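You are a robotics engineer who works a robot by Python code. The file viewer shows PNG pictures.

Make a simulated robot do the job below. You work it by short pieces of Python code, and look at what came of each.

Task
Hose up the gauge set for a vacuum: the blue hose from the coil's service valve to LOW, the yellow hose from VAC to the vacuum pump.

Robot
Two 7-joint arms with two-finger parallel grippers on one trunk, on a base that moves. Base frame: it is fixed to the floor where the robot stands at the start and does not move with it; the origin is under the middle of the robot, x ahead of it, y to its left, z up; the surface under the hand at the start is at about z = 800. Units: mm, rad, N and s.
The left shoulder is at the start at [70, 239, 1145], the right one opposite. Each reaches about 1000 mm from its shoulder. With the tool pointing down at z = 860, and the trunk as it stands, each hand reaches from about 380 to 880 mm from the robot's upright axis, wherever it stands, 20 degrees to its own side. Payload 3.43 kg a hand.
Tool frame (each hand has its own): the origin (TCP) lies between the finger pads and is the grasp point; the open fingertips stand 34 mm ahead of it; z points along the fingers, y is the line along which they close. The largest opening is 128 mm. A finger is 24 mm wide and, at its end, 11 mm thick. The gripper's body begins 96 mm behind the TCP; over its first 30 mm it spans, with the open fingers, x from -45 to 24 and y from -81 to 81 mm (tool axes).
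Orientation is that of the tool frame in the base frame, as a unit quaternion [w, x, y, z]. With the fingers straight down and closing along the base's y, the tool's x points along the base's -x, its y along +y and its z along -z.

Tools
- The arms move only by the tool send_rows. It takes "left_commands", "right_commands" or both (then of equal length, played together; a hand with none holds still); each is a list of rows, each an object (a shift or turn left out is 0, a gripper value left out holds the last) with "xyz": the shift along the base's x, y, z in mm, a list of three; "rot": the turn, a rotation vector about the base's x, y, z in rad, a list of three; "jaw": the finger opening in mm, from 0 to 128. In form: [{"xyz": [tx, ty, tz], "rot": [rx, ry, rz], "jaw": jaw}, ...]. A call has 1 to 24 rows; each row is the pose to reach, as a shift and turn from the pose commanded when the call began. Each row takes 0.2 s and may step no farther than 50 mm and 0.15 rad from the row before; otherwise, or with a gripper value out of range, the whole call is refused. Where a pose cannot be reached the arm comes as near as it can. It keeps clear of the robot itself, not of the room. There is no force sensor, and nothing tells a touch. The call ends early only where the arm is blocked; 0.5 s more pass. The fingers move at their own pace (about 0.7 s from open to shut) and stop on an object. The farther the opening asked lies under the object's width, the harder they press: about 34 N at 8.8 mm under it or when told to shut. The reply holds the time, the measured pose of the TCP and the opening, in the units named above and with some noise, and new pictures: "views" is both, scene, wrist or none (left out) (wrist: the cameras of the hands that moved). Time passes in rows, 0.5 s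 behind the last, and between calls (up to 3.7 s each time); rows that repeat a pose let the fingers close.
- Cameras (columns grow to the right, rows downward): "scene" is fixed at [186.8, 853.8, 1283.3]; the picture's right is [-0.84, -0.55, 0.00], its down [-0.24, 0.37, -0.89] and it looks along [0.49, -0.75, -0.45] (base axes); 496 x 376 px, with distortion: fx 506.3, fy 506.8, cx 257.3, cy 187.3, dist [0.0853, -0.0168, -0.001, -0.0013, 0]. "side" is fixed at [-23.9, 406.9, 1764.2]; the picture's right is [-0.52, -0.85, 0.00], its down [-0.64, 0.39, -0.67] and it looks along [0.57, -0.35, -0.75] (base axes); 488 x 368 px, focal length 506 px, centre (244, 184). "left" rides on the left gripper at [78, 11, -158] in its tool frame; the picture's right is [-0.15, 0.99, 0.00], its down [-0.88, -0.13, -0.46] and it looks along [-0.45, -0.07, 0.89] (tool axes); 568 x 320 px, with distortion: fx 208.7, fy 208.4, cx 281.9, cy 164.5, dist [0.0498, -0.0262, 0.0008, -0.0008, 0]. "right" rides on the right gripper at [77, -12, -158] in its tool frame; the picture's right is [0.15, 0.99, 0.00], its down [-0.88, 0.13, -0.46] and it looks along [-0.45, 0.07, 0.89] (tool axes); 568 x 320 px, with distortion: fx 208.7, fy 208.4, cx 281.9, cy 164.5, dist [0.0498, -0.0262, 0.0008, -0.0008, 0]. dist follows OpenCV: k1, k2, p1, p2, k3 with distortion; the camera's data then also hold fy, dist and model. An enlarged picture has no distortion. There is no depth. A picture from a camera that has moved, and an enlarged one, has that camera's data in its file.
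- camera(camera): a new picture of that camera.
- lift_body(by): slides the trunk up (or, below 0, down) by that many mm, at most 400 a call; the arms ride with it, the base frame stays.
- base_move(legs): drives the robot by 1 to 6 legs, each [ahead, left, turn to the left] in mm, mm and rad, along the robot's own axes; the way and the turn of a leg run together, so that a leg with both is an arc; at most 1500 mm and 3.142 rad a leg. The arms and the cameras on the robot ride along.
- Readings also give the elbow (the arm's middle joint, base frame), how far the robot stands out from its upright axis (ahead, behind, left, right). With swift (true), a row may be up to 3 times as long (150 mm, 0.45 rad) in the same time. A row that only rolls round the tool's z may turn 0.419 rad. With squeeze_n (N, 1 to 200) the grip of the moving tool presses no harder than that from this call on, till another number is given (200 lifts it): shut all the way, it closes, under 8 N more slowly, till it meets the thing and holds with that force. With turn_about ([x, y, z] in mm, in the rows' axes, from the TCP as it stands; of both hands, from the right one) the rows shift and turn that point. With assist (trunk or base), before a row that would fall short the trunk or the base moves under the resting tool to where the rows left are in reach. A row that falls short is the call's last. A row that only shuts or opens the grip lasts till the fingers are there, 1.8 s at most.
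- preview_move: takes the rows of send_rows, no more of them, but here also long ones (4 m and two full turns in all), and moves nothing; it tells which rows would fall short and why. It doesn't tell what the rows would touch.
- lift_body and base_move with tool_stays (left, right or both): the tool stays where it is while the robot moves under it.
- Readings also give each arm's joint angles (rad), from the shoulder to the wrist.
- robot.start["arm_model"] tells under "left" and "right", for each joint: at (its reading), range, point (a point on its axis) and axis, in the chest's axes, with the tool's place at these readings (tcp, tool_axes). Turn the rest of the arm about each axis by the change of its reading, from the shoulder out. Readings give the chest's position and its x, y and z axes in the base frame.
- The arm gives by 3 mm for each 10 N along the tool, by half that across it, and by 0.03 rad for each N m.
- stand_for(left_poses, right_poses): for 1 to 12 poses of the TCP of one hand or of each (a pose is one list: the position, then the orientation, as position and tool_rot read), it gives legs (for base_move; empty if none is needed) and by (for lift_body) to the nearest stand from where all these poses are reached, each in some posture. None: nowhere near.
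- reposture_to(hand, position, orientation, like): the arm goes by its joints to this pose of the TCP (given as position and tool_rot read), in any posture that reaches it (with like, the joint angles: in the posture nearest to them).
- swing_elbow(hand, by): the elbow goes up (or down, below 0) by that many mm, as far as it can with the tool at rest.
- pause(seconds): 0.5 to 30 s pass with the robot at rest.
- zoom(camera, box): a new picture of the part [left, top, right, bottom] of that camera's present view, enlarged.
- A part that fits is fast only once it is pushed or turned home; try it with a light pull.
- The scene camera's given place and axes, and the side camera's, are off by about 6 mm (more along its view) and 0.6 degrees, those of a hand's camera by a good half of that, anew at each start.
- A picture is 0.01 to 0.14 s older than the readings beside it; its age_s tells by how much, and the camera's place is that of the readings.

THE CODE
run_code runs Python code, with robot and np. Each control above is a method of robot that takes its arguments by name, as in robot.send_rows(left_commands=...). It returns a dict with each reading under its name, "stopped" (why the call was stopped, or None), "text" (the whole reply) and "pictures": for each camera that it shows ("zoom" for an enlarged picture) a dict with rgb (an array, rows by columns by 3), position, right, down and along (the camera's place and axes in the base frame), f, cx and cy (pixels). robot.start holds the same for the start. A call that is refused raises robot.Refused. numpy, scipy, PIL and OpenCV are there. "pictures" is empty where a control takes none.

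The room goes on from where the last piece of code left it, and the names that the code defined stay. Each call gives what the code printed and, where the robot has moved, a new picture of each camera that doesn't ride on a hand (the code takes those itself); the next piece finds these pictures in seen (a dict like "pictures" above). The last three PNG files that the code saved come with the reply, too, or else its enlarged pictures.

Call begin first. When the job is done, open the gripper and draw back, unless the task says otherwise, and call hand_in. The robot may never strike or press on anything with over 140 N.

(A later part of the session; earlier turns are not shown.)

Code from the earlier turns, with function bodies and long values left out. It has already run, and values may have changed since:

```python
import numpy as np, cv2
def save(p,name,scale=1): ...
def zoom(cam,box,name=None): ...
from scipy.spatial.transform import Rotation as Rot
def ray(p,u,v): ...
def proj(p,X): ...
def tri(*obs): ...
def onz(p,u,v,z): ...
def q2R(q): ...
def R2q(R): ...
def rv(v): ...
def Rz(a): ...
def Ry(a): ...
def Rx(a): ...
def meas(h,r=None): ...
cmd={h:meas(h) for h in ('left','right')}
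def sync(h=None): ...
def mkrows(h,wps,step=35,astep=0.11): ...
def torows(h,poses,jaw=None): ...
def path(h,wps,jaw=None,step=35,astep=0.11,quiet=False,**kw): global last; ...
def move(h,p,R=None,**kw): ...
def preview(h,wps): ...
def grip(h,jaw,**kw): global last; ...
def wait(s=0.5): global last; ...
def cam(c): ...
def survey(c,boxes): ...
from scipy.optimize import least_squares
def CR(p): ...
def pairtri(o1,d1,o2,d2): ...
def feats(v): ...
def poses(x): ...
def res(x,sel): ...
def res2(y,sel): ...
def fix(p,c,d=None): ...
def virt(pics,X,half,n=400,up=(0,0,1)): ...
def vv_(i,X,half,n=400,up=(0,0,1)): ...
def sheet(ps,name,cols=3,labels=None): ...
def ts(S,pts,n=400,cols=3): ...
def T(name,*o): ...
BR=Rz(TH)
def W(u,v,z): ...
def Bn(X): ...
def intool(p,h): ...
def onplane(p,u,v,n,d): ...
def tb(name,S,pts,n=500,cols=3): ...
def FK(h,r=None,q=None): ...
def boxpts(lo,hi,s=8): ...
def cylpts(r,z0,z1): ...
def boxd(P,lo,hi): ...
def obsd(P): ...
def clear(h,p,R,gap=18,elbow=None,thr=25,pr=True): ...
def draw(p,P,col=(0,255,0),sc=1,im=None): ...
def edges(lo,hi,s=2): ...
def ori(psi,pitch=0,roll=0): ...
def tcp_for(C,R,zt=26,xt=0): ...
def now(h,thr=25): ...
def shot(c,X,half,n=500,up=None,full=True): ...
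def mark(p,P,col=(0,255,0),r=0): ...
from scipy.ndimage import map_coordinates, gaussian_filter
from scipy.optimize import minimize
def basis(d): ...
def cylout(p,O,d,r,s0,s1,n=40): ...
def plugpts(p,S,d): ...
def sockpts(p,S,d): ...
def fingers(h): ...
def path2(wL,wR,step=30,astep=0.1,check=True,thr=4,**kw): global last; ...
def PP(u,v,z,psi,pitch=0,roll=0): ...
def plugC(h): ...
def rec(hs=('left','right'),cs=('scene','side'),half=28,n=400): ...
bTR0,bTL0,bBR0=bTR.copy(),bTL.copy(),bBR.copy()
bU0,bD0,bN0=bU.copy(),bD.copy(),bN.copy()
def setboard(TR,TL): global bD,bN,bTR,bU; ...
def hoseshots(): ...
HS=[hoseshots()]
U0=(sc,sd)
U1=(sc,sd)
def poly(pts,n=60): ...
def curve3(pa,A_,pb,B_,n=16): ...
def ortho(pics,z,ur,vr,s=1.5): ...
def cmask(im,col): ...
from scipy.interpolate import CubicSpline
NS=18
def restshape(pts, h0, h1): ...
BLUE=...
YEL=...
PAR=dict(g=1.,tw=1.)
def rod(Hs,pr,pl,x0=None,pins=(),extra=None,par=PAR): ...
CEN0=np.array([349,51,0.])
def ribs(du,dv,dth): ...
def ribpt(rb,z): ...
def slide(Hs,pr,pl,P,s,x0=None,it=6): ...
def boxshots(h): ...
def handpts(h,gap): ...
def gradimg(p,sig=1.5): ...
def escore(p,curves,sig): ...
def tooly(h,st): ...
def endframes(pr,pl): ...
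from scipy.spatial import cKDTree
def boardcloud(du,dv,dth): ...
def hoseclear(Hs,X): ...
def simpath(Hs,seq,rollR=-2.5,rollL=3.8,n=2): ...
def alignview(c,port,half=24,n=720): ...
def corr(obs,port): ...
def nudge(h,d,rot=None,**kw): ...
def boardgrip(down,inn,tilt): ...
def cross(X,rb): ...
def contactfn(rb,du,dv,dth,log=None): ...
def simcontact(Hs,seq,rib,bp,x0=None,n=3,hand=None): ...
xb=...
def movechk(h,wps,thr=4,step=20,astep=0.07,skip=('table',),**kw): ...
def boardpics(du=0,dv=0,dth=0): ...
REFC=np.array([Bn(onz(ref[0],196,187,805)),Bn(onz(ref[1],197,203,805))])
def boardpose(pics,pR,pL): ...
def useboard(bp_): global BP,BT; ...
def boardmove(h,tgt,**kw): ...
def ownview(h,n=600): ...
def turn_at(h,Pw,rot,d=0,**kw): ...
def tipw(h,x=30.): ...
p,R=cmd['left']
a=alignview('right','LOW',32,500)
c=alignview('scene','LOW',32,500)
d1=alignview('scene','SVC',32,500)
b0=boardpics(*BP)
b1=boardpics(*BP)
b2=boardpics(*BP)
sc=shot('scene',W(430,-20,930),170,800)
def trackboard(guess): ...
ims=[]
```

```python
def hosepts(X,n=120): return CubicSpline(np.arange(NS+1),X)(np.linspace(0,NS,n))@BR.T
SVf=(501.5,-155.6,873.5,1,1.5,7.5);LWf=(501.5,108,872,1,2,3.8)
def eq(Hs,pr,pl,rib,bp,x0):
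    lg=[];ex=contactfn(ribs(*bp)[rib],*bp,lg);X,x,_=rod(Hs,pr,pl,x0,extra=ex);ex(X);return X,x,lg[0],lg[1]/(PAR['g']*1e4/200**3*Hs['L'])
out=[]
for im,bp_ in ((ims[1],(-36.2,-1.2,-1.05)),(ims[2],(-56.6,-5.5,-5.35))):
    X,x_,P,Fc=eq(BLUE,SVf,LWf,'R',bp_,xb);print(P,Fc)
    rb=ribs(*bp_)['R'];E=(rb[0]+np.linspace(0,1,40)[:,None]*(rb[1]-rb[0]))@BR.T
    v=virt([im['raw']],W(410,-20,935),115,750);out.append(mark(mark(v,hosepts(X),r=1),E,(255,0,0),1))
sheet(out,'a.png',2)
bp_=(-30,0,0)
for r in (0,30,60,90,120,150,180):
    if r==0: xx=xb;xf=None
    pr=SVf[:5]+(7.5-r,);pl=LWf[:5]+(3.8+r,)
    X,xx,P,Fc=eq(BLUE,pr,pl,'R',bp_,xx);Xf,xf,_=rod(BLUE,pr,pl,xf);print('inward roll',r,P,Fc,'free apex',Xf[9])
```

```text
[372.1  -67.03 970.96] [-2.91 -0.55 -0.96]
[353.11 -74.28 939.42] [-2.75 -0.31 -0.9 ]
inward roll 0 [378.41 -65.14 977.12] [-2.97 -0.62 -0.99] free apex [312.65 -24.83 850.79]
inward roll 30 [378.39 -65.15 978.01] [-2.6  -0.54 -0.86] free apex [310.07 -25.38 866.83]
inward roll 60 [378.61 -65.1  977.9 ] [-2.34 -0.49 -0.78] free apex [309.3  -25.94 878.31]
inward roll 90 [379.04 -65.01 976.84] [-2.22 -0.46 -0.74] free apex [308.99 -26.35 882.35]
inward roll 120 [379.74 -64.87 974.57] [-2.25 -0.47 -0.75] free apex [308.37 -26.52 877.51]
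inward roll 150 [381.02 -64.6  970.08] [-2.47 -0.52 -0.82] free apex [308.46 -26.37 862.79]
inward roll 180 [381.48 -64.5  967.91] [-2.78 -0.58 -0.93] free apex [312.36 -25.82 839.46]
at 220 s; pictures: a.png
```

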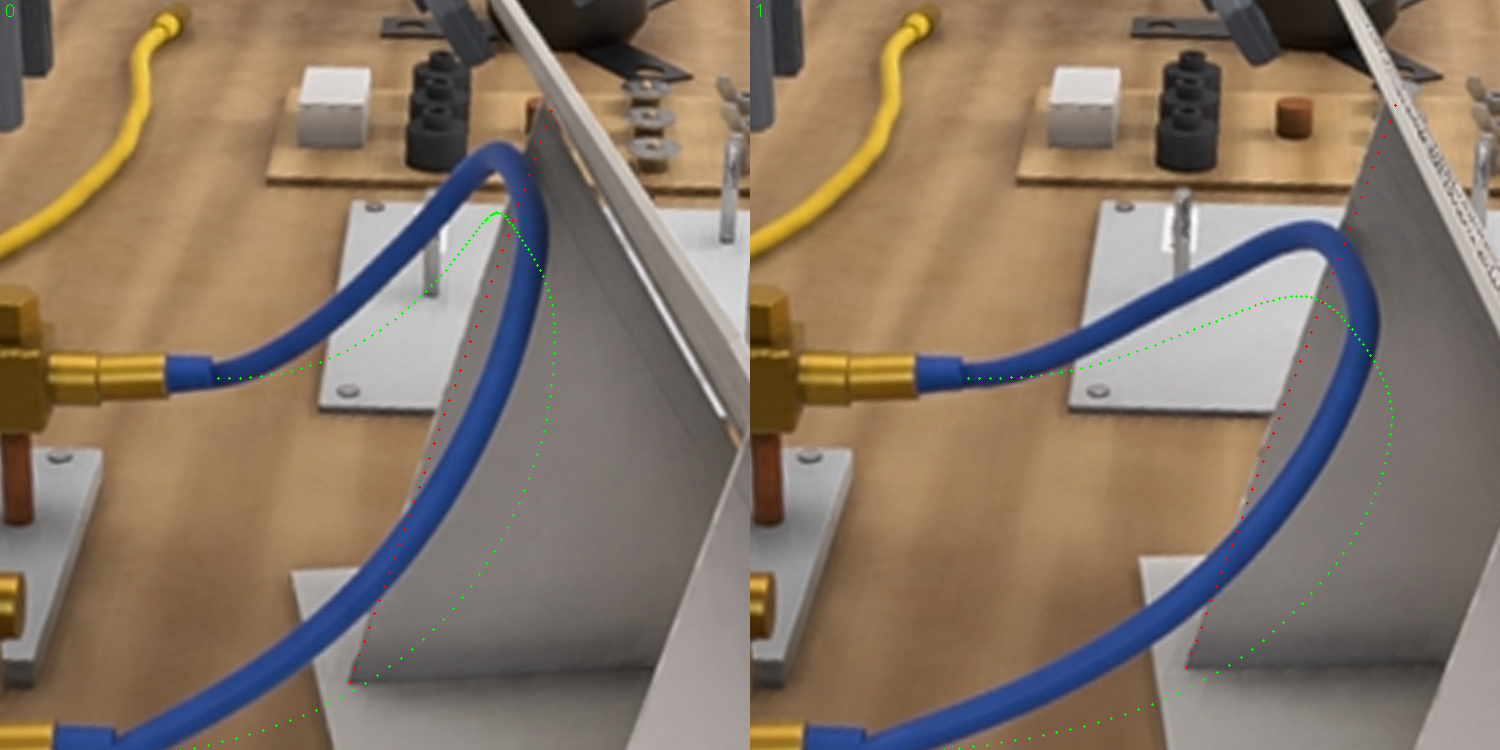

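```python
def rod(Hs,pr,pl,x0=None,pins=(),extra=None,par=None,loads=()):
    par=par or PAR
    (A_,Ra),(B_,Rb)=endframes(pr,pl);Lh=Hs['L']+par.get('dL',0);l=Lh/NS;le=par.get('le',l*.5);lj=np.r_[le,np.full(NS-1,l),le]
    EI=1e4;w=par['g']*EI/200.**3;K=np.sqrt(EI/lj[:,None]*np.array([par['tw'],1,1]))
    if x0 is None:
        hd=np.radians(np.linspace(pr[3]+180,pl[3],NS));x0=Rot.from_rotvec(hd[:,None]*np.array([0,0,1.]))
    ra,rb=Rot.from_matrix(Ra[None]),Rot.from_matrix(Rb[None]);ri=Rot.from_rotvec(Hs['rest'].as_rotvec()*par.get('rs',1)).inv();KP=10.
    def nodes(Rs): return np.vstack([A_,A_+np.cumsum(Rs.as_matrix()[:,:,0]*l,0)])
    def at(X,s): 
        i=min(int(s/l),NS-1);return X[i]+(X[i+1]-X[i])*(s/l-i)
    def f(x):
        Rs=x0*Rot.from_rotvec(x.reshape(-1,3));al=Rot.concatenate([ra,Rs,rb]);X=nodes(Rs)
        e=(ri*(al[:-1].inv()*al[1:])).as_rotvec()*K
        r=[e.ravel(),KP*(X[-1]-B_),np.sqrt(2*w*l*(X[1:,2]-500))]
        for s,P in pins: r.append(KP*.3*(at(X,s)-P))
        for s,Fv in loads: r.append([np.sqrt(2*(2000-at(X,s)@Fv+Fv@[400,0,900]))])
        if extra: r.append(extra(X))
        return np.concatenate(r)
    x=least_squares(f,np.zeros(NS*3),method='lm',xtol=1e-10,ftol=1e-13,max_nfev=8000).x
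    Rs=x0*Rot.from_rotvec(x.reshape(-1,3));X=nodes(Rs)
    return X,Rs,[(KP*.3)**2*(at(X,s)-P) for s,P in pins]
def centreline(p,X,col='b',n=40):
    """image points of the hose's centre near the projected model, with normals"""
    m=cmask(p['rgb'],col).astype(float);Y=hosepts(X,n+4)[2:-2];uv=proj(p,Y);t=np.gradient(uv,axis=0);t/=np.linalg.norm(t,axis=1,keepdims=True);nn=np.c_[-t[:,1],t[:,0]]
    sc_=p['f']/((Y-p['position'])@p['along']);out=[]
    for i in range(n):
        s=np.linspace(-30,30,241);q=uv[i]+s[:,None]*sc_[i]*nn[i];v=map_coordinates(m,[q[:,1],q[:,0]],order=1)>.5
        e=np.flatnonzero(np.diff(np.r_[0,v,0]));runs=[((s[a]+s[b-1])/2,s[b-1]-s[a]) for a,b in zip(e[::2],e[1::2])];runs=[r for r in runs if 7<r[1]<14.5]
        if runs:
            c=min(runs,key=lambda r:abs(r[0]))[0];out.append((i,uv[i]+c*sc_[i]*nn[i],nn[i]/sc_[i]))
    return out
def imres(p,X,cl,n=40):
    uv=proj(p,hosepts(X,n+4)[2:-2]);return np.array([(uv[i]-q)@nn for i,q,nn in cl])
dz=np.array([-1.5,0,3,0,0,0])
DATA=[dict(pr=np.array((619,-156,1120,0,0,-2.5))+dz,pl=np.array((620,107,1120,0,0,3.8))+dz,pics=U0),
 dict(pr=np.array((620,-156,1120,0,0,32.5))+dz,pl=np.array((620,107,1120,0,0,-26.2))+dz,pics=U1),
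 dict(pr=np.array((600,-216,1120,-40,0,-2.5))+dz,pl=np.array((600,160,1120,40,0,3.8))+dz,pics=(HS[1]['scene'],HS[1]['side'])),
 dict(pr=np.array((505,-280,1000,-85,0,-2.5))+dz,pl=np.array((505,200,1000,80,0,3.8))+dz,pics=(HS[0]['scene'],HS[0]['side']))]
def mk(x): return dict(g=x[0],le=x[1],rs=x[2],dL=x[3],tw=0.8)
xp=np.array([0.9,28,1.,0])
for it in range(2):
    for D in DATA: D['X'],D['x'],_=rod(BLUE,D['pr'],D['pl'],D.get('x'),par=mk(xp));D['cl']=[centreline(p,D['X']) for p in D['pics']]
    def rf(x):
        r=[]
        for D in DATA:
            X,_,_=rod(BLUE,D['pr'],D['pl'],D['x'],par=mk(x));r+=[imres(p,X,cl) for p,cl in zip(D['pics'],D['cl'])]
        return np.concatenate(r)
    o=least_squares(lambda y:rf(xp+(y-10)*[0.1,3,0.1,2]),np.full(4,10.),diff_step=0.01,loss='soft_l1',max_nfev=8);xp=xp+(o.x-10)*[0.1,3,0.1,2];print(xp,np.sqrt(np.mean(o.fun**2)),len(o.fun))
PAR=mk(xp)
```

```text
[ 0.62 62.14  1.23 -5.04] 1.7854550144202395 256
[ 0.61 64.    1.22 -4.86] 1.7369386688321073 257
at 220 s; pictures: none, as the robot has not moved
```

```python
WH=lambda Hs=BLUE:PAR['g']*1e4/200**3*(Hs['L']+PAR['dL'])
out=[]
for im,bp_ in ((ims[1],(-36.2,-1.2,-1.05)),(ims[2],(-56.6,-5.5,-5.35))):
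    X,x_,P,Fc=eq(BLUE,SVf,LWf,'R',bp_,xb);print('frictionless',P,Fc)
    rb=ribs(*bp_)['R'];v=virt([im['raw']],W(410,-20,925),135,750)
    s=np.linalg.norm(X-P,axis=1).argmin()*464/NS
    y=np.r_[-Fc,s]
    cs=np.linspace(0,464,300);y[3]=cs[np.linalg.norm(Bn(hosepts(X,300))-P,axis=1).argmin()]
    def sol(y): return rod(BLUE,SVf,LWf,x_,loads=[(y[3],y[:3]*WH())])[0]
    for it in range(2):
        cl=centreline(v,sol(y))
        def rf(q):
            yy=y+(q-10)*[.2,.2,.2,3];X=sol(yy);Pc=Bn(hosepts(X,300))[0]*0+CubicSpline(np.linspace(0,464,NS+1),X)(yy[3])
            return np.r_[imres(v,X,cl),(Pc-ribpt(rb,Pc[2]))[:2]*[1,.5]]
        o=least_squares(rf,np.full(4,10.),diff_step=0.01,max_nfev=10);y=y+(o.x-10)*[.2,.2,.2,3]
    X=sol(y);print('force on board',-y[:3],'s',y[3],'at',CubicSpline(np.linspace(0,464,NS+1),X)(y[3]),'rms',np.sqrt(np.mean(o.fun**2)))
    out.append(mark(v,hosepts(X),r=1))
sheet(out,'a.png',2)
```

```text
frictionless [370.14 -67.4  979.86] [-2.99 -0.57 -0.99]
force on board [-1.79 -0.17 -2.5 ] s 187.2012956692896 at [371.39 -67.54 989.89] rms 0.8189040077310626
frictionless [352.76 -74.32 943.07] [-2.87 -0.32 -0.94]
force on board [-2.13  0.09 -1.37] s 178.29482765974726 at [349.86 -74.8  961.76] rms 0.5783808021030361
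at 220 s; pictures: a.png
```

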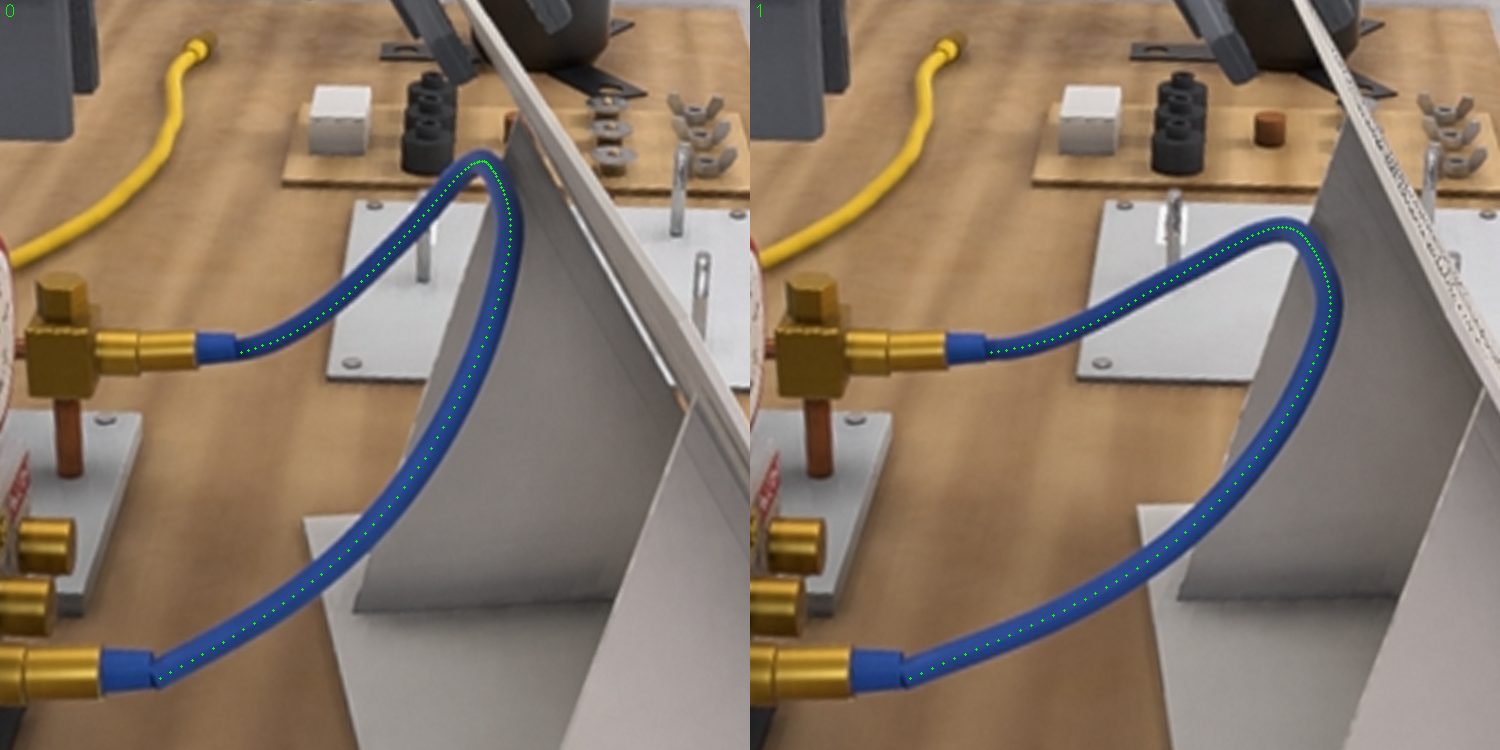

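```python
a=shot('right',cmd['right'][0]+15*cmd['right'][1][:,2],40,500)
grip('right',44);wait(2)
useboard(trackboard(BP));a2=shot('right',cmd['right'][0]+15*cmd['right'][1][:,2],40,500)
wait(10);useboard(trackboard(BP))
sheet([a,a2,shot('scene',W(400,-20,930),170,500)],'a.png',3)
```

```text
right gap 44.1 None
tracked [-56.6   -5.52  -5.34]
board turn -5.3 [('back', array([-55.2, -14.3]), 57.1), ('centre', array([-56.6,  -5.5]), 56.9), ('front', array([-58.1,   3.2]), 58.2)]
tracked [-56.61  -5.52  -5.35]
board turn -5.3 [('back', array([-55.2, -14.3]), 57.1), ('centre', array([-56.6,  -5.5]), 56.9), ('front', array([-58.1,   3.2]), 58.2)]
at 233 s; pictures: scene, side, a.png
```

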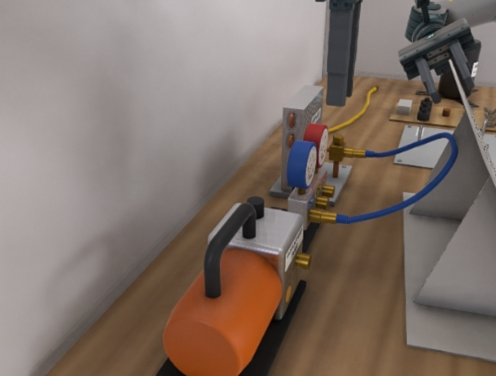

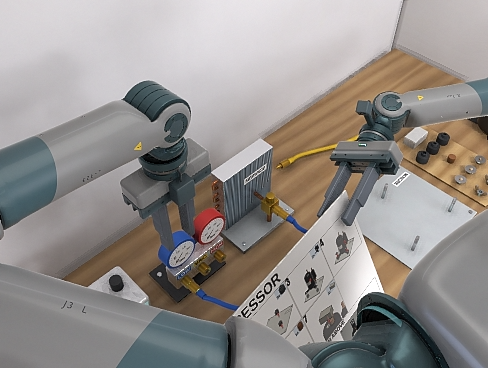

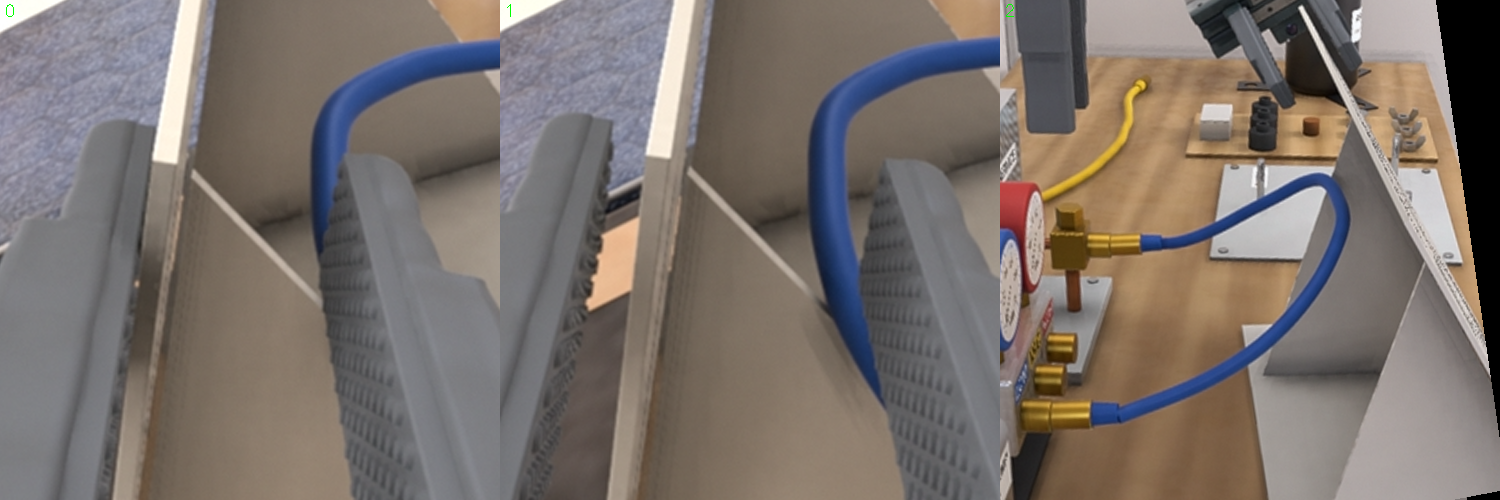

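```python
def contactfn(rb,du,dv,dth,log=None):
    f,t=rb;nb=Rz(11.8+dth)[:,0];tb_=Rz(11.8+dth)[:,1];e=(t-f)/np.linalg.norm(t-f);ne=np.cross(tb_,e);ne*=np.sign(ne@nb)
    TRb=CEN0+Rz(dth)@(Bn(bTR0)-CEN0)+[du,dv,0];nB=Rz(dth)@Bn(bN0);nB*=np.sign(nB@nb)
    def ex(X):
        d=(X-f)@tb_;k=np.where((d[:-1]*d[1:]<=0))[0];g=0;P=X[0];n=ne
        if len(k):
            k=k[np.argmin(X[k,0])];a=d[k]/(d[k]-d[k+1]);P=X[k]+(X[k+1]-X[k])*a
            T_=np.gradient(X,axis=0);tt=T_[k]*(1-a)+T_[k+1]*a;n=np.cross(tt,e);n/=np.linalg.norm(n);n*=np.sign(n@ne);g=min(0,(P-f)@n-6.8)
        gb=np.minimum(0,(X-TRb)@nB-7)*(X[:,2]<1075);gt=np.minimum(0,X[:,2]-811)
        if log is not None: log[:]=[P,g*n+gb.sum()*nB+gt.sum()*np.array([0,0,1.])]
        return np.r_[g,gb,gt]*1.0
    return ex
def eq(Hs,pr,pl,rib,bp,x0):
    lg=[];ex=contactfn(ribs(*bp)[rib],*bp,lg);X,x,_=rod(Hs,pr,pl,x0,extra=ex);ex(X);return X,x,lg[0],lg[1]/WH(Hs)
YRt=(501.5,64,872,0,0,0);YLt=(487.5,231,872,0,0,0)
Xn,xn,_=rod(YEL,YRt,YLt);print('natural yellow',Xn.round(0).tolist())
for du,dth in ((-25,0),(-25,-8),(-15,-12),(-30,8)):
    xx=xn;xu=rod(YEL,YRt[:4]+(40,0),YLt[:4]+(40,0))[1]
    for dv in (80,65,50,35,20,0):
        X,xx,P,Fc=eq(YEL,YRt,YLt,'L',(du,dv,dth),xx)
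        if dv<=50:
            X2,xu,P2,F2=eq(YEL,YRt,YLt,'L',(du,dv,dth),xu)
            print((du,dv,dth),'bay: at',P.round(0),'F',Fc.round(1),'apex',X[X[:,0].argmin()].round(0),'| up: at',P2.round(0),F2.round(1))
```

```text
natural yellow [[473.0, 64.0, 872.0], [448.0, 70.0, 869.0], [422.0, 68.0, 865.0], [397.0, 64.0, 860.0], [372.0, 63.0, 854.0], [347.0, 68.0, 848.0], [324.0, 79.0, 843.0], [304.0, 96.0, 838.0], [290.0, 117.0, 834.0], [284.0, 142.0, 833.0], [286.0, 168.0, 834.0], [295.0, 192.0, 837.0], [311.0, 213.0, 841.0], [333.0, 226.0, 847.0], [357.0, 232.0, 853.0], [382.0, 233.0, 859.0], [408.0, 232.0, 864.0], [433.0, 229.0, 869.0], [459.0, 231.0, 872.0]]
(-25, 50, 0) bay: at [473.  64. 872.] F [0. 0. 0.] apex [284. 142. 833.] | up: at [473.  64. 872.] [-2.8 -0.6  1.7]
(-25, 35, 0) bay: at [473.  64. 872.] F [0. 0. 0.] apex [282. 130. 833.] | up: at [473.  64. 872.] [-1.1 -0.2  0.7]
(-25, 20, 0) bay: at [437. 223. 869.] F [-0.4  1.4 -0. ] apex [284. 113. 832.] | up: at [437. 222. 871.] [-0.4  1.3 -0. ]
(-25, 0, 0) bay: at [386. 192. 859.] F [-2.3  4.8 -0.4] apex [289.  92. 834.] | up: at [386. 192. 859.] [-2.3  4.8 -0.4]
(-25, 50, -8) bay: at [473.  64. 872.] F [0. 0. 0.] apex [283. 138. 833.] | up: at [473.  64. 872.] [0. 0. 0.]
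(-25, 35, -8) bay: at [420. 218. 867.] F [-0.5  2.2 -0.1] apex [283. 118. 834.] | up: at [420. 218. 867.] [-0.5  2.2 -0.1]
(-25, 20, -8) bay: at [398. 201. 865.] F [-2.2  5.7 -0.6] apex [284.  99. 841.] | up: at [398. 201. 865.] [-2.2  5.7 -0.6]
(-25, 0, -8) bay: at [385. 180. 882.] F [-3.8  6.2 -1.1] apex [289.  82. 879.] | up: at [385. 180. 882.] [-3.8  6.2 -1.1]
(-15, 50, -12) bay: at [439. 226. 870.] F [-0.3  2.1 -0.1] apex [282. 131. 834.] | up: at [439. 226. 870.] [-0.3  2.1 -0.1]
(-15, 35, -12) bay: at [415. 211. 868.] F [-1.8  5.8 -0.6] apex [283. 109. 840.] | up: at [415. 211. 868.] [-1.8  5.8 -0.6]
(-15, 20, -12) bay: at [406. 196. 872.] F [-3.9  7.8 -1.2] apex [285.  92. 856.] | up: at [406. 196. 872.] [-3.9  7.8 -1.2]
(-15, 0, -12) bay: at [396. 176. 896.] F [-6.   6.5 -1.3] apex [297.  76. 899.] | up: at [396. 176. 896.] [-6.   6.5 -1.3]
(-30, 50, 8) bay: at [473.  64. 872.] F [0. 0. 0.] apex [284. 142. 833.] | up: at [473.  64. 872.] [0. 0. 0.]
(-30, 35, 8) bay: at [473.  64. 872.] F [0. 0. 0.] apex [284. 140. 833.] | up: at [473.  64. 872.] [0. 0. 0.]
(-30, 20, 8) bay: at [348. 215. 847.] F [-7.1 17.7 -0.1] apex [285. 125. 828.] | up: at [348. 215. 847.] [-7.1 17.7 -0.1]
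(-30, 0, 8) bay: at [473.  64. 872.] F [0. 0. 0.] apex [289. 104. 825.] | up: at [473.  64. 872.] [0. 0. 0.]
at 233 s; pictures: none, as the robot has not moved
```

```python
from scipy.optimize import linprog
SPL=CubicSpline(np.arange(NS+1),np.eye(NS+1))(np.linspace(0,NS,73))
def bayfn(bp,log=None):
    du,dv,dth=bp;f,t=ribs(*bp)['L'];nb=Rz(11.8+dth)[:,0];tb_=Rz(11.8+dth)[:,1];e=(t-f)/np.linalg.norm(t-f);ne=np.cross(tb_,e);ne*=np.sign(ne@nb)
    TRb=CEN0+Rz(dth)@(Bn(bTR0)-CEN0)+[du,dv,0];nB=Rz(dth)@Bn(bN0);nB*=np.sign(nB@nb)
    def ex(X):
        Y=SPL@X;a=(Y-f)@ne;b=-(Y-f)@tb_;ap,bp_=np.maximum(a,0),np.maximum(b,0);r=np.hypot(ap,bp_);sd=r+np.minimum(np.maximum(a,b),0)
        g=np.minimum(0,sd-7.2);gb=np.minimum(0,(Y-TRb)@nB-7);gt=np.minimum(0,Y[:,2]-811)
        if log is not None:
            n=np.where((r>0)[:,None],(ap[:,None]*ne-bp_[:,None]*tb_)/(r[:,None]+1e-9),np.where((a>b)[:,None],ne,-tb_))
            Fs=(g[:,None]*n+gb[:,None]*nB+gt[:,None]*np.array([0,0,1.]))*.25/WH(YEL);log[:]=[(Y[i],Fs[i]) for i in range(len(Y)) if abs(Fs[i]).sum()>1e-4]
        return np.r_[g,gb,gt]*.5
    return ex
def needmu(bp,loads,Wb):
    """least friction coefficient that holds the board (4 corner contacts)"""
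    Q=Rz(11.8+bp[2]);c=CEN0+[bp[0],bp[1],803];C=np.array([c+Q@[a,b,0] for a in(-95,95) for b in(-210,210)])
    L=list(loads)+[(c+Q@[-12,0,90],np.array([0,0,-Wb]))];Ft=sum(F for P,F in L);Mt=sum(np.cross(P-c,F) for P,F in L);r=C-c
    N=np.linalg.lstsq(np.array([np.ones(4),r[:,1],-r[:,0]]),-np.array([Ft[2],Mt[0],Mt[1]]),rcond=None)[0];N=np.maximum(N,1e-3)
    th=np.linspace(0,2*np.pi,24,endpoint=False);A_=[];
    for i in range(4):
        for t in th:
            row=np.zeros(9);row[2*i:2*i+2]=np.cos(t),np.sin(t);row[8]=-N[i];A_.append(row)
    Ae=np.zeros((3,9));Ae[0,0:8:2]=1;Ae[1,1:8:2]=1;Ae[2,0:8:2]=-r[:,1];Ae[2,1:8:2]=r[:,0]
    return linprog(np.eye(9)[8],A_ub=A_,b_ub=np.zeros(len(A_)),A_eq=Ae,b_eq=-np.array([Ft[0],Ft[1],Mt[2]]),bounds=(None,None)).x[8]
def propped(Hs,pr,pl,rib,bp,x0,elev=50):
    """rib contact with friction used upward"""
    X,x,P,Fc=eq(Hs,pr,pl,rib,bp,x0);rb=ribs(*bp)[rib];Lh=Hs['L']+PAR['dL'];s=np.linspace(0,Lh,300)[np.linalg.norm(Bn(hosepts(X,300))-P,axis=1).argmin()]
    e=(rb[1]-rb[0])/np.linalg.norm(rb[1]-rb[0]);lg=[];ex=contactfn(rb,*bp,lg);mu=np.tan(np.radians(elev-17.4));T=0
    for k in range(5):
        T=0.5*T+0.5*mu*np.linalg.norm(Fc) if k else 0.7*mu*np.linalg.norm(Fc)
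        X,x,_=rod(Hs,pr,pl,x,extra=ex,loads=[(s,e*T*WH(Hs))]);ex(X);Fc=lg[1]/WH(Hs)
    return X,x,lg[0],Fc-e*T
WB=(3,5,8);rep=lambda bp,L:np.array([needmu(bp,L,w) for w in WB])
print('held A',rep((-36,-1,-1),[(np.array([371,-67.5,990]),np.array([-1.79,-.17,-2.5]))]))
print('held B',rep((-56.6,-5.5,-5.3),[(np.array([350,-75,962]),np.array([-2.13,.09,-1.37]))]))
Xu,xu,_,_=eq(YEL,YRt[:4]+(40,0),YLt[:4]+(40,0),'L',(-25,-30,0),rod(YEL,YRt[:4]+(40,0),YLt[:4]+(40,0))[1])
for bp_ in [(-30,0,0),(-30,-20,0),(-15,0,0)]:
    _,_,P,Fb=propped(BLUE,SVf,LWf,'R',bp_,xb);_,_,P2,Fy=propped(YEL,YRt,YLt,'L',bp_,xu)
    print(bp_,'blue',P.round(0),Fb.round(1),'yellow up',P2.round(0),Fy.round(1),'alone',rep(bp_,[(P,Fb)]),'both',rep(bp_,[(P,Fb),(P2,Fy)]))
for bp_ in [(-25,33,0),(-15,38,0),(0,42,0),(-25,33,4),(-30,28,0),(-33,22,0),(-20,36,-4)]:
    _,_,P,Fb=propped(BLUE,SVf,LWf,'R',bp_,xb);xx=xn
    for dv in (70,55,bp_[1]+8,bp_[1]):
        lg=[];ex=bayfn((bp_[0],dv,bp_[2]),lg);X,xx,_=rod(YEL,YRt,YLt,xx,extra=ex);ex(X)
    print(bp_,'blue',P.round(0),Fb.round(1),'yellow bay',np.round(sum(F for _,F in lg),1),X[X[:,0].argmin()].round(0),'alone',rep(bp_,[(P,Fb)]),'both',rep(bp_,[(P,Fb)]+lg))
```

```text
held A [0.38 0.28 0.21]
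held B [0.61 0.41 0.28]
(-30, 0, 0) blue [375. -66. 992.] [-2.  -0.2 -2.4] yellow up [330. 181. 977.] [-1.5  0.6 -1.8] alone [0.44 0.32 0.23] both [0.48 0.38 0.28]
(-30, -20, 0) blue [379. -85. 981.] [-2.1 -0.6 -2.6] yellow up [326. 160. 987.] [-1.4  0.2 -1.7] alone [0.46 0.35 0.25] both [0.48 0.38 0.29]
(-15, 0, 0) blue [ 387.  -66. 1001.] [-2.2 -0.1 -2.7] yellow up [339. 180. 994.] [-2.2 -0.  -1.2] alone [0.46 0.35 0.25] both [0.64 0.54 0.38]
(-25, 33, 0) blue [ 377.  -33. 1002.] [-2.   0.1 -2.4] yellow bay [-0.6  2.2 -0. ] [283. 122. 831.] alone [0.43 0.32 0.23] both [0.65 0.47 0.33]
(-15, 38, 0) blue [ 386.  -29. 1006.] [-2.8 -0.3 -1.6] yellow bay [-0.4  2.  -0. ] [283. 124. 831.] alone [0.77 0.58 0.39] both [0.7  0.56 0.38]
(0, 42, 0) blue [ 404.  -24. 1012.] [-3.8 -0.8 -0.5] yellow bay [-0.4  1.9  0. ] [283. 125. 831.] alone [0.98 0.83 0.67] both [0.81 0.68 0.55]
(-25, 33, 4) blue [ 385.  -30. 1005.] [-2.8 -0.4 -1.6] yellow bay [-0.5  1.7  0. ] [284. 126. 830.] alone [0.77 0.58 0.39] both [0.67 0.53 0.37]
(-30, 28, 0) blue [374. -38. 998.] [-2.   0.  -2.4] yellow bay [-0.9  2.5 -0.1] [284. 118. 832.] alone [0.42 0.31 0.23] both [0.74 0.53 0.37]
(-33, 22, 0) blue [371. -44. 995.] [-1.9 -0.  -2.3] yellow bay [-0.8  3.  -0.1] [284. 113. 831.] alone [0.42 0.31 0.22] both [0.79 0.57 0.4 ]
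(-20, 36, -4) blue [375. -34. 999.] [-2.   0.  -2.4] yellow bay [-0.6  2.8 -0.1] [283. 120. 833.] alone [0.43 0.32 0.23] both [0.74 0.53 0.37]
at 233 s; pictures: none, as the robot has not moved
```

```python
def blueat(bp_,Fb,s): 
    X,x_,P,Fc=eq(BLUE,SVf,LWf,'R',bp_,xb);return rod(BLUE,SVf,LWf,x_,loads=[(s,-np.array(Fb)*WH())])[0]
XbB=blueat((-56.6,-5.5,-5.35),(-2.13,.09,-1.37),178.3);XbA=blueat((-36.2,-1.2,-1.05),(-1.79,-.17,-2.5),187.2)
print(XbB[10:].round(0).tolist());print(XbA[10:].round(0).tolist())
TA=cKDTree(boardcloud(-36,-1,-1));TB=cKDTree(boardcloud(-56.6,-5.5,-5.35))
def over(X,Xb_):
    Y=Bn(hosepts(X,150));Z=Bn(hosepts(Xb_,150));D=np.linalg.norm(Y[:,None]-Z[None],axis=2);i,j=np.unravel_index(D.argmin(),D.shape)
    n=np.cross(np.gradient(Y,axis=0)[i],np.gradient(Z,axis=0)[j]);n*=np.sign(n[2]);return round(D.min()*np.sign((Y[i]-Z[j])@n)-11,1)
def handdist(X,h,pose):
    p,R=PP(*pose);P=Bn(np.vstack([v for k,v in handpts(h,18).items()])@R.T+p);return round(cKDTree(P).query(Bn(hosepts(X,100))[12:-12])[0].min()-5.5)
VR=(482,64,872,0,0,0)
for L in [(530,440,1040,75,0,0),(500,400,1100,80,-20,0),(490,360,1160,80,-35,0),(480,320,1190,80,-45,0),(470,300,1220,80,-45,0),(520,330,1180,60,-30,0),(520,280,1180,50,-20,0),(540,300,1150,45,0,0),(540,280,1150,45,20,0),(520,340,1150,70,0,0),(520,300,1200,70,-10,0)]:
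    X,_,_=rod(YEL,VR,L);Y=Bn(hosepts(X,150));k=np.linalg.norm(CubicSpline(np.arange(NS+1)*26,X)(np.linspace(0,468,60),2),axis=1).max()
    print(L,'blue B/A',over(X,XbB),over(X,XbA),'board B/A',round(TB.query(Y)[0].min()-7),round(TA.query(Y)[0].min()-7),'hand',handdist(X,'right',VR),handdist(X,'left',L),'R',round(1/k),'chord',round(np.linalg.norm(X[-1]-X[0])))
```

```text
[[338.0, 3.0, 961.0], [344.0, 27.0, 952.0], [353.0, 48.0, 941.0], [367.0, 65.0, 928.0], [384.0, 79.0, 915.0], [405.0, 88.0, 901.0], [427.0, 92.0, 889.0], [450.0, 97.0, 879.0], [473.0, 107.0, 873.0]]
[[363.0, 2.0, 989.0], [366.0, 25.0, 978.0], [372.0, 46.0, 964.0], [382.0, 63.0, 947.0], [395.0, 77.0, 930.0], [411.0, 86.0, 912.0], [430.0, 91.0, 896.0], [451.0, 97.0, 882.0], [473.0, 107.0, 873.0]]
(530, 440, 1040, 75, 0, 0) blue B/A -19.4 -25.6 board B/A 37 28 hand 54 63 R 44 chord 393
(500, 400, 1100, 80, -20, 0) blue B/A -20.5 -27.5 board B/A 26 16 hand 57 62 R 43 chord 381
(490, 360, 1160, 80, -35, 0) blue B/A -17.7 -26.0 board B/A 34 25 hand 57 63 R 43 chord 386
(480, 320, 1190, 80, -45, 0) blue B/A -17.7 -27.1 board B/A 33 26 hand 58 63 R 43 chord 381
(470, 300, 1220, 80, -45, 0) blue B/A -12.9 -24.6 board B/A 26 16 hand 57 64 R 44 chord 393
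(520, 330, 1180, 60, -30, 0) blue B/A -13.7 -22.9 board B/A 46 38 hand 55 65 R 47 chord 386
(520, 280, 1180, 50, -20, 0) blue B/A -14.9 -26.4 board B/A 26 16 hand 58 65 R 46 chord 360
(540, 300, 1150, 45, 0, 0) blue B/A -12.8 -24.2 board B/A 35 25 hand 56 64 R 48 chord 358
(540, 280, 1150, 45, 20, 0) blue B/A -7.1 -21.1 board B/A 27 15 hand 55 62 R 47 chord 355
(520, 340, 1150, 70, 0, 0) blue B/A -11.6 -22.2 board B/A 42 32 hand 55 62 R 44 chord 378
(520, 300, 1200, 70, -10, 0) blue B/A -5.2 -17.8 board B/A 38 25 hand 53 62 R 45 chord 389
at 233 s; pictures: none, as the robot has not moved
```

```python
VR=(483,64,872,0,0,0)
for L in [(540,280,1210,70,0,0),(540,260,1220,60,10,0),(560,260,1200,60,15,0),(560,240,1220,60,15,0),(580,250,1200,45,20,0),(540,240,1240,70,5,0),(570,280,1180,50,20,0),(590,270,1170,40,20,0),(560,250,1220,70,20,0)]:
    X,_,_=rod(YEL,VR,L);Y=Bn(hosepts(X,150));k=np.linalg.norm(CubicSpline(np.arange(NS+1)*26,X)(np.linspace(0,468,60),2),axis=1).max()
    print(L,'blue B/A',over(X,XbB),over(X,XbA),'board B/A',round(TB.query(Y)[0].min()-7),round(TA.query(Y)[0].min()-7),'hand',handdist(X,'right',VR),handdist(X,'left',L),'R',round(1/k),'chord',round(np.linalg.norm(X[-1]-X[0])),clear('left',*PP(*L),18,pr=False)[0])
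pl_,Rl_=PP(649,-323,810,83);pr_,Rr_=PP(569,-832,810,-98)
print(robot.stand_for(left_poses=[list(map(float,pl_))+R2q(Rl_)],right_poses=[list(map(float,pr_))+R2q(Rr_)])['text'])
print(robot.stand_for(left_poses=[list(map(float,pl_))+R2q(Rl_)])['text'])
print(Bn(FK('left')[1]),Bn(FK('right')[1]))
```

```text
(540, 280, 1210, 70, 0, 0) blue B/A 0.3 -10.0 board B/A 47 32 hand 50 61 R 44 chord 395 (160.7, 'body', 'wall')
(540, 260, 1220, 60, 10, 0) blue B/A 2.6 -6.8 board B/A 46 30 hand 49 61 R 46 chord 399 (129.5, 'cam', 'wall')
(560, 260, 1200, 60, 15, 0) blue B/A 2.2 -7.5 board B/A 49 34 hand 48 60 R 44 chord 388 (101.8, 'cam', 'wall')
(560, 240, 1220, 60, 15, 0) blue B/A 4.6 -3.2 board B/A 53 37 hand 32 60 R 44 chord 397 (101.8, 'cam', 'wall')
(580, 250, 1200, 45, 20, 0) blue B/A 2.2 -6.1 board B/A 57 42 hand 46 61 R 47 chord 392 (45.2, 'cam', 'wall')
(540, 240, 1240, 70, 5, 0) blue B/A 5.3 -2.0 board B/A 53 35 hand 28 60 R 44 chord 407 (154.9, 'cam', 'wall')
(570, 280, 1180, 50, 20, 0) blue B/A -0.6 -9.6 board B/A 53 40 hand 49 61 R 46 chord 386 (64.0, 'cam', 'wall')
(590, 270, 1170, 40, 20, 0) blue B/A -1.4 -10.3 board B/A 57 44 hand 49 62 R 48 chord 379 (27.6, 'cam', 'wall')
(560, 250, 1220, 70, 20, 0) blue B/A 5.3 -1.3 board B/A 63 46 hand 25 58 R 42 chord 404 (119.1, 'cam', 'wall')
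legs: [[150.0, -225.0, 0.0]]
by: 0.0
legs: [[150.0, -75.0, 0.0]]
by: 0.0
[ 121.76  216.82 1254.37] [  13.73 -249.74 1254.16]
at 233 s; pictures: scene, side
```

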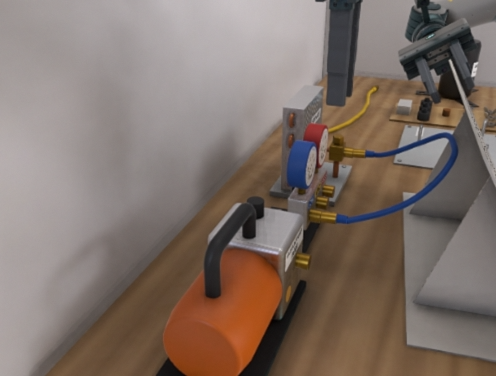

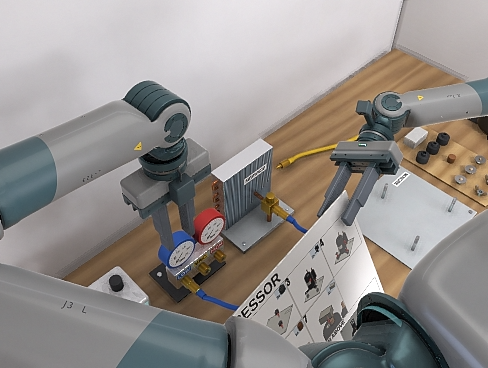

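```python
p,R=cmd['right'];move('right',p-R[:,2]*110,R,step=15);useboard(trackboard(BP))
p1,R1=cmd['right'];R2=ori(0,0,30);w=Rot.from_matrix(R2@R1.T).as_rotvec()
path('right',[(W(400,-330,1110),rv(w/2)@R1),(W(440,-420,1130),R2),(W(450,-560,1160),ori(-45,0,10)),(W(480,-640,1150),ori(-95,0,0))],jaw=36);now('right')
for rol,pit in ((0,0),(-5,0),(-7,4)):
    preview('left',[(W(560,0,1150),ori(45)),(W(620,-280,1080),ori(83)),PP(649,-323,900,83,pit,rol),PP(649,-323,810,83,pit,rol)])
```

```text
right at [ 441.  -153.  1055.9] err [-0.58  0.06 -0.04] [-0. -0.  0.] gap 44.1 q [ 1.16  1.01 -1.4   1.87 -0.47  1.2  -1.05]
tracked [-56.62  -5.5   -5.35]
board turn -5.3 [('back', array([-55.3, -14.2]), 57.1), ('centre', array([-56.6,  -5.5]), 56.9), ('front', array([-58.1,   3.3]), 58.2)]
right at [ 612.  -515.7 1150.2] err [-0.03 -0.51  0.2 ] [0.01 0.01 0.01] gap 36.1 q [ 1.96  1.07 -1.79  1.44 -1.4   1.72  1.78]
right bench [ 479.86 -640.49 1150.2 ] elbow [ 147.51 -650.15 1337.1 ] upper (265, 'comp')
right [(136.0, 'fing', 'comp')]
left hand would fall short: row 4 (row 4: joint 2 at its end (1 is at the shoulder); short by 23.0 mm and 0.0 rad; the last pose is in reach with the trunk moved by -50.0 mm; with assist the robot looks for a place from which the rows are in reach)
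every row is in reach
every row is in reach
at 243 s; pictures: scene, side, 718_zoom.png, 719_zoom.png
```

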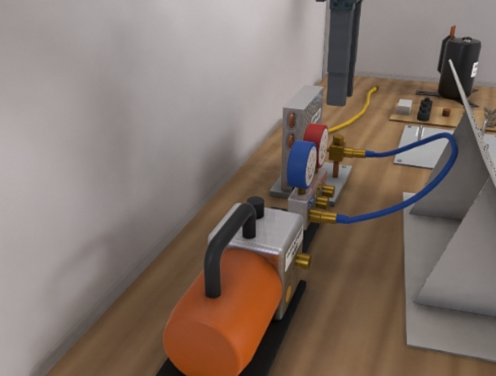

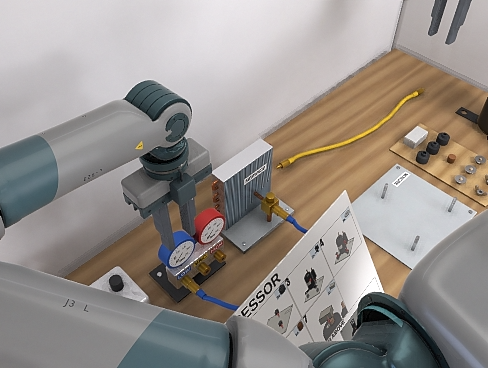

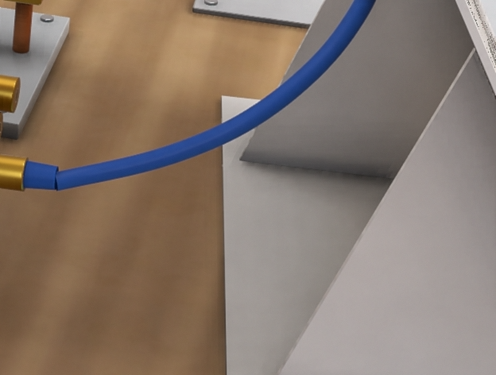

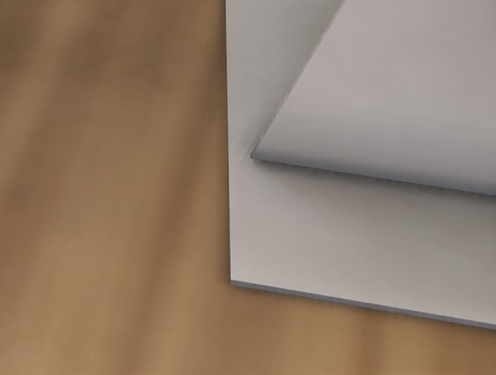

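```python
for rol,pit in ((-5,0),(-6,-3),(-7,0),(-7,4)):
    print(rol,pit,end=' ');clear('left',*PP(649,-323,810,83,pit,rol),34,thr=40)
move('left',W(560,0,1150),ori(45),jaw=34);now('left')
move('left',W(600,-200,1120),ori(75,0,-4));now('left')
move('left',*PP(635,-325,1020,83,0,-6));now('left');wait(0.5)
Cg=W(650,-323,810);a=shot('left',Cg,50);sheet([a],'a.png',1);save(a['F'],'b.png',2)
```

```text
-5 0 left [(-1.9, 'fing', 'table'), (7.9, 'cam', 'coil'), (10.6, 'cam', 'coilbends')]
-6 -3 left [(-3.0, 'fing', 'table'), (13.0, 'cam', 'coilbends'), (17.8, 'cam', 'coil')]
-7 0 left [(-2.9, 'fing', 'table'), (6.6, 'cam', 'coil'), (7.3, 'cam', 'coilbends')]
-7 4 left [(-3.7, 'fing', 'table'), (-2.0, 'cam', 'coil'), (3.0, 'cam', 'coilbends'), (37.9, 'wrist', 'coilbends')]
left at [ 545.5  124.7 1150.8] err [-0.06 -1.65  0.8 ] [-0.    0.   -0.01] gap 34.5 q [ 2.09  0.54 -1.9   1.91 -1.17  1.39  2.26]
left bench [ 559.57   -1.6  1150.8 ] elbow [ 495.4  332.5 1437.7] upper (180, 'board')
left [(109.9, 'cam', 'wall')]
left at [ 628.5  -61.  1120. ] err [-1.15 -1.54  0.  ] [ 0. -0. -0.] gap 34.5 q [ 2.    0.08 -1.94  1.44 -1.16  1.3   2.77]
left bench [ 598.53 -201.24 1120.  ] elbow [ 507.11  127.78 1424.9 ] upper (179, 'board')
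left [(98.2, 'fing', 'coil')]
left at [ 688.1 -173.8 1047.9] err [-0.94 -0.15  0.05] [-0.   -0.   -0.01] gap 34.5 q [ 1.82 -0.26 -1.99  0.9  -1.18  1.32  2.75]
left bench [ 631.14 -324.58 1047.9 ] elbow [ 479.3    -7.34 1336.5 ] upper (157, 'board')
left [(82.8, 'body', 'wall')]
at 249 s; pictures: scene, side, a.png, b.png
```

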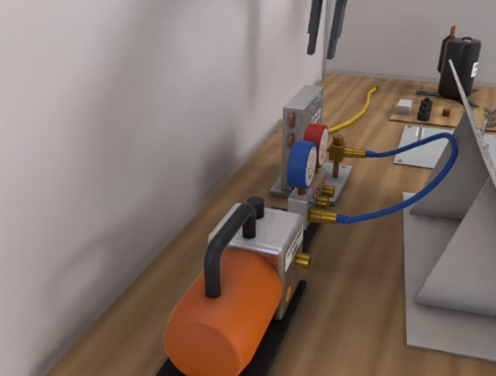

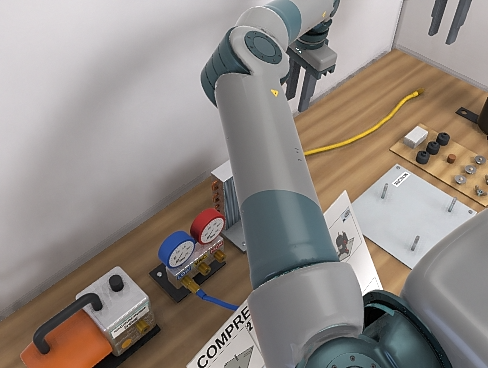

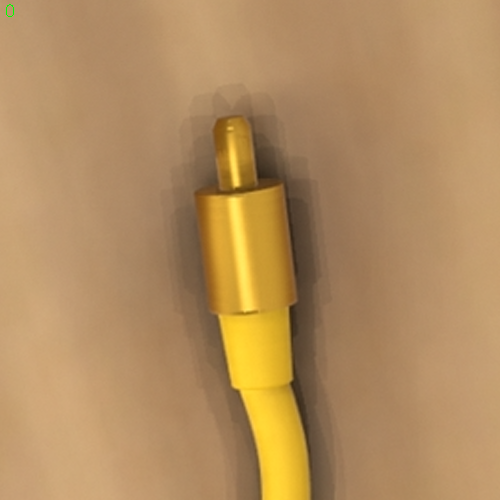

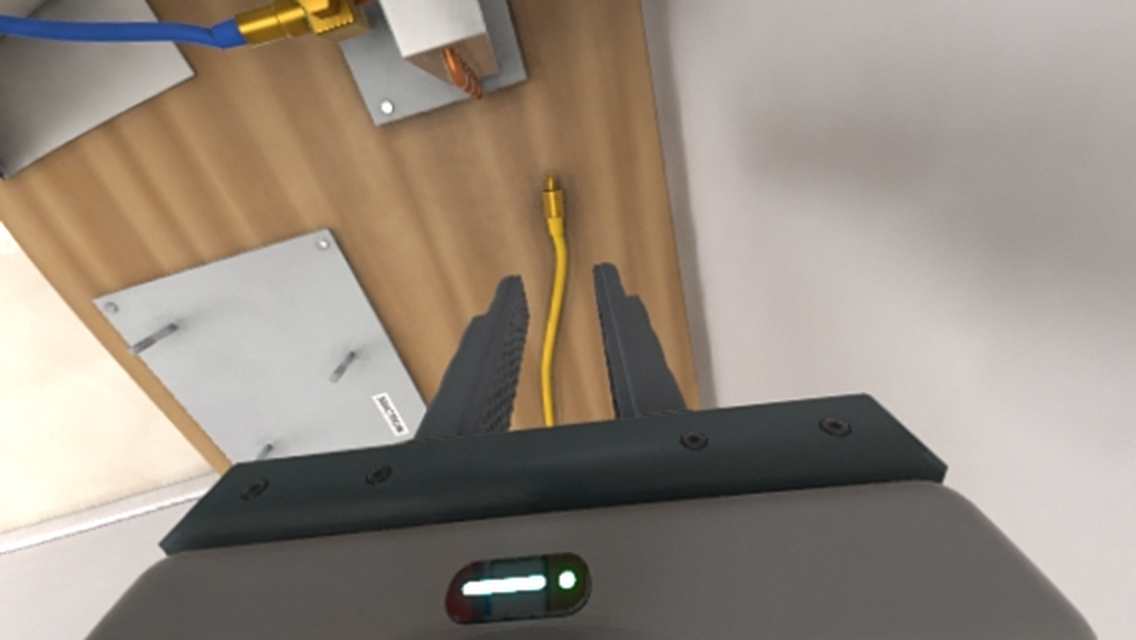

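```python
def plugon(a,tip,sh,rear,z=809.5):
    S=onz(a,*sh,z);Rr=onz(a,*rear,z);Tp=onz(a,*tip,z);d=(Tp-Rr)/np.linalg.norm(Tp-Rr);psi=np.degrees(np.arctan2(Bn(d)[1],Bn(d)[0]));print(Bn(Tp),Bn(S),Bn(Rr),psi);return S,d,psi
S,d,psi=plugon(a,(231,118),(240,188),(253,308))
last=robot.lift_body(by=-25);sync()
Cg=S-14.5*d;R=ori(psi,-1,-5)
preview('left',[(tcp_for(Cg,R,72),R),(tcp_for(Cg,R,27),R)]);clear('left',tcp_for(Cg,R,27),R,34)
move('left',tcp_for(Cg,R,72),R,step=20);now('left');wait(0.5)
a=shot('left',Cg,40);sheet([mark(a,plugpts(a,S,d))],'a.png',1)
```

```text
[ 653.79 -296.65  809.5 ] [ 651.63 -310.6   809.5 ] [ 647.4  -334.78  809.5 ] 80.4816246778655
every row is in reach
left [(-3.6, 'fing', 'table'), (13.7, 'cam', 'coil'), (13.8, 'cam', 'coilbends')]
left at [ 701.3 -173.   881.1] err [ 1.69 -1.32 -0.12] [0. 0. 0.] gap 34.5 q [ 1.57 -0.33 -2.08  0.7  -1.25  1.22  2.62]
left bench [ 644.18 -326.77  881.1 ] elbow [ 469.1   -32.79 1215.3 ] upper (77, 'board')
left [(41.1, 'fing', 'table')]
at 253 s; pictures: scene, side, a.png
```

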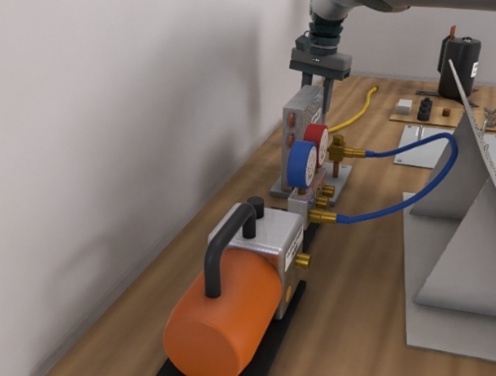

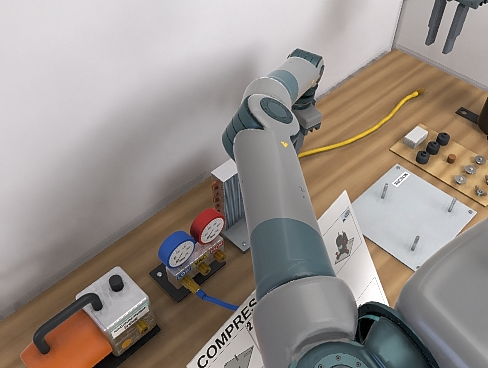

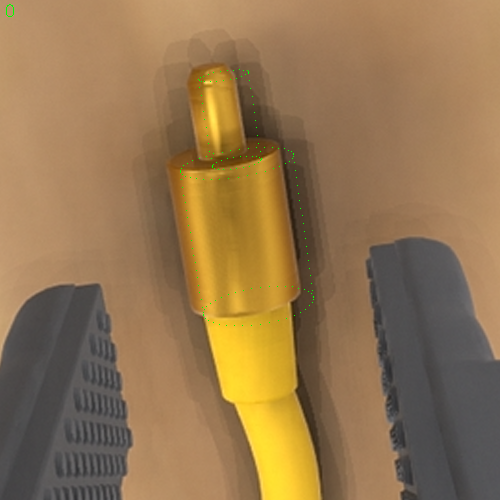

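```python
S2,d2,psi2=plugon(a,(210,67),(223,157),(245,302))
S=0.3*S+0.7*S2;Cg=S-14.5*d;R=ori((psi+psi2)/2,-1,-5)
move('left',tcp_for(Cg,R,42),R,step=12,jaw=29);now('left');wait(0.5)
def relplug(h,zt):
    v=shot(h,cmd[h][0]+cmd[h][1]@[13,0,zt],30,400);q=intool(v['raw'],h);w=virt([q],np.array([10,0,zt]),25,600,(1,0,0))
    return mark(w,plugpts(w,np.array([14.5,0,zt]),np.array([1.,0,0])),r=1)
sheet([relplug('left',43)],'a.png',1)
```

```text
[ 652.44 -294.91  809.5 ] [ 649.92 -309.1   809.5 ] [ 645.84 -333.09  809.5 ] 80.19034368530913
left at [ 702.2 -170.8  853.4] err [ 1.41 -0.57  2.07] [0. 0. 0.] gap 29.6 q [ 1.52 -0.35 -2.1   0.65 -1.27  1.2   2.6 ]
left bench [ 645.55 -324.83  853.4 ] elbow [ 461.73  -38.88 1192.2 ] upper (61, 'board')
left [(13.6, 'fing', 'table'), (20.8, 'cam', 'coil')]
at 255 s; pictures: scene, side, a.png
```

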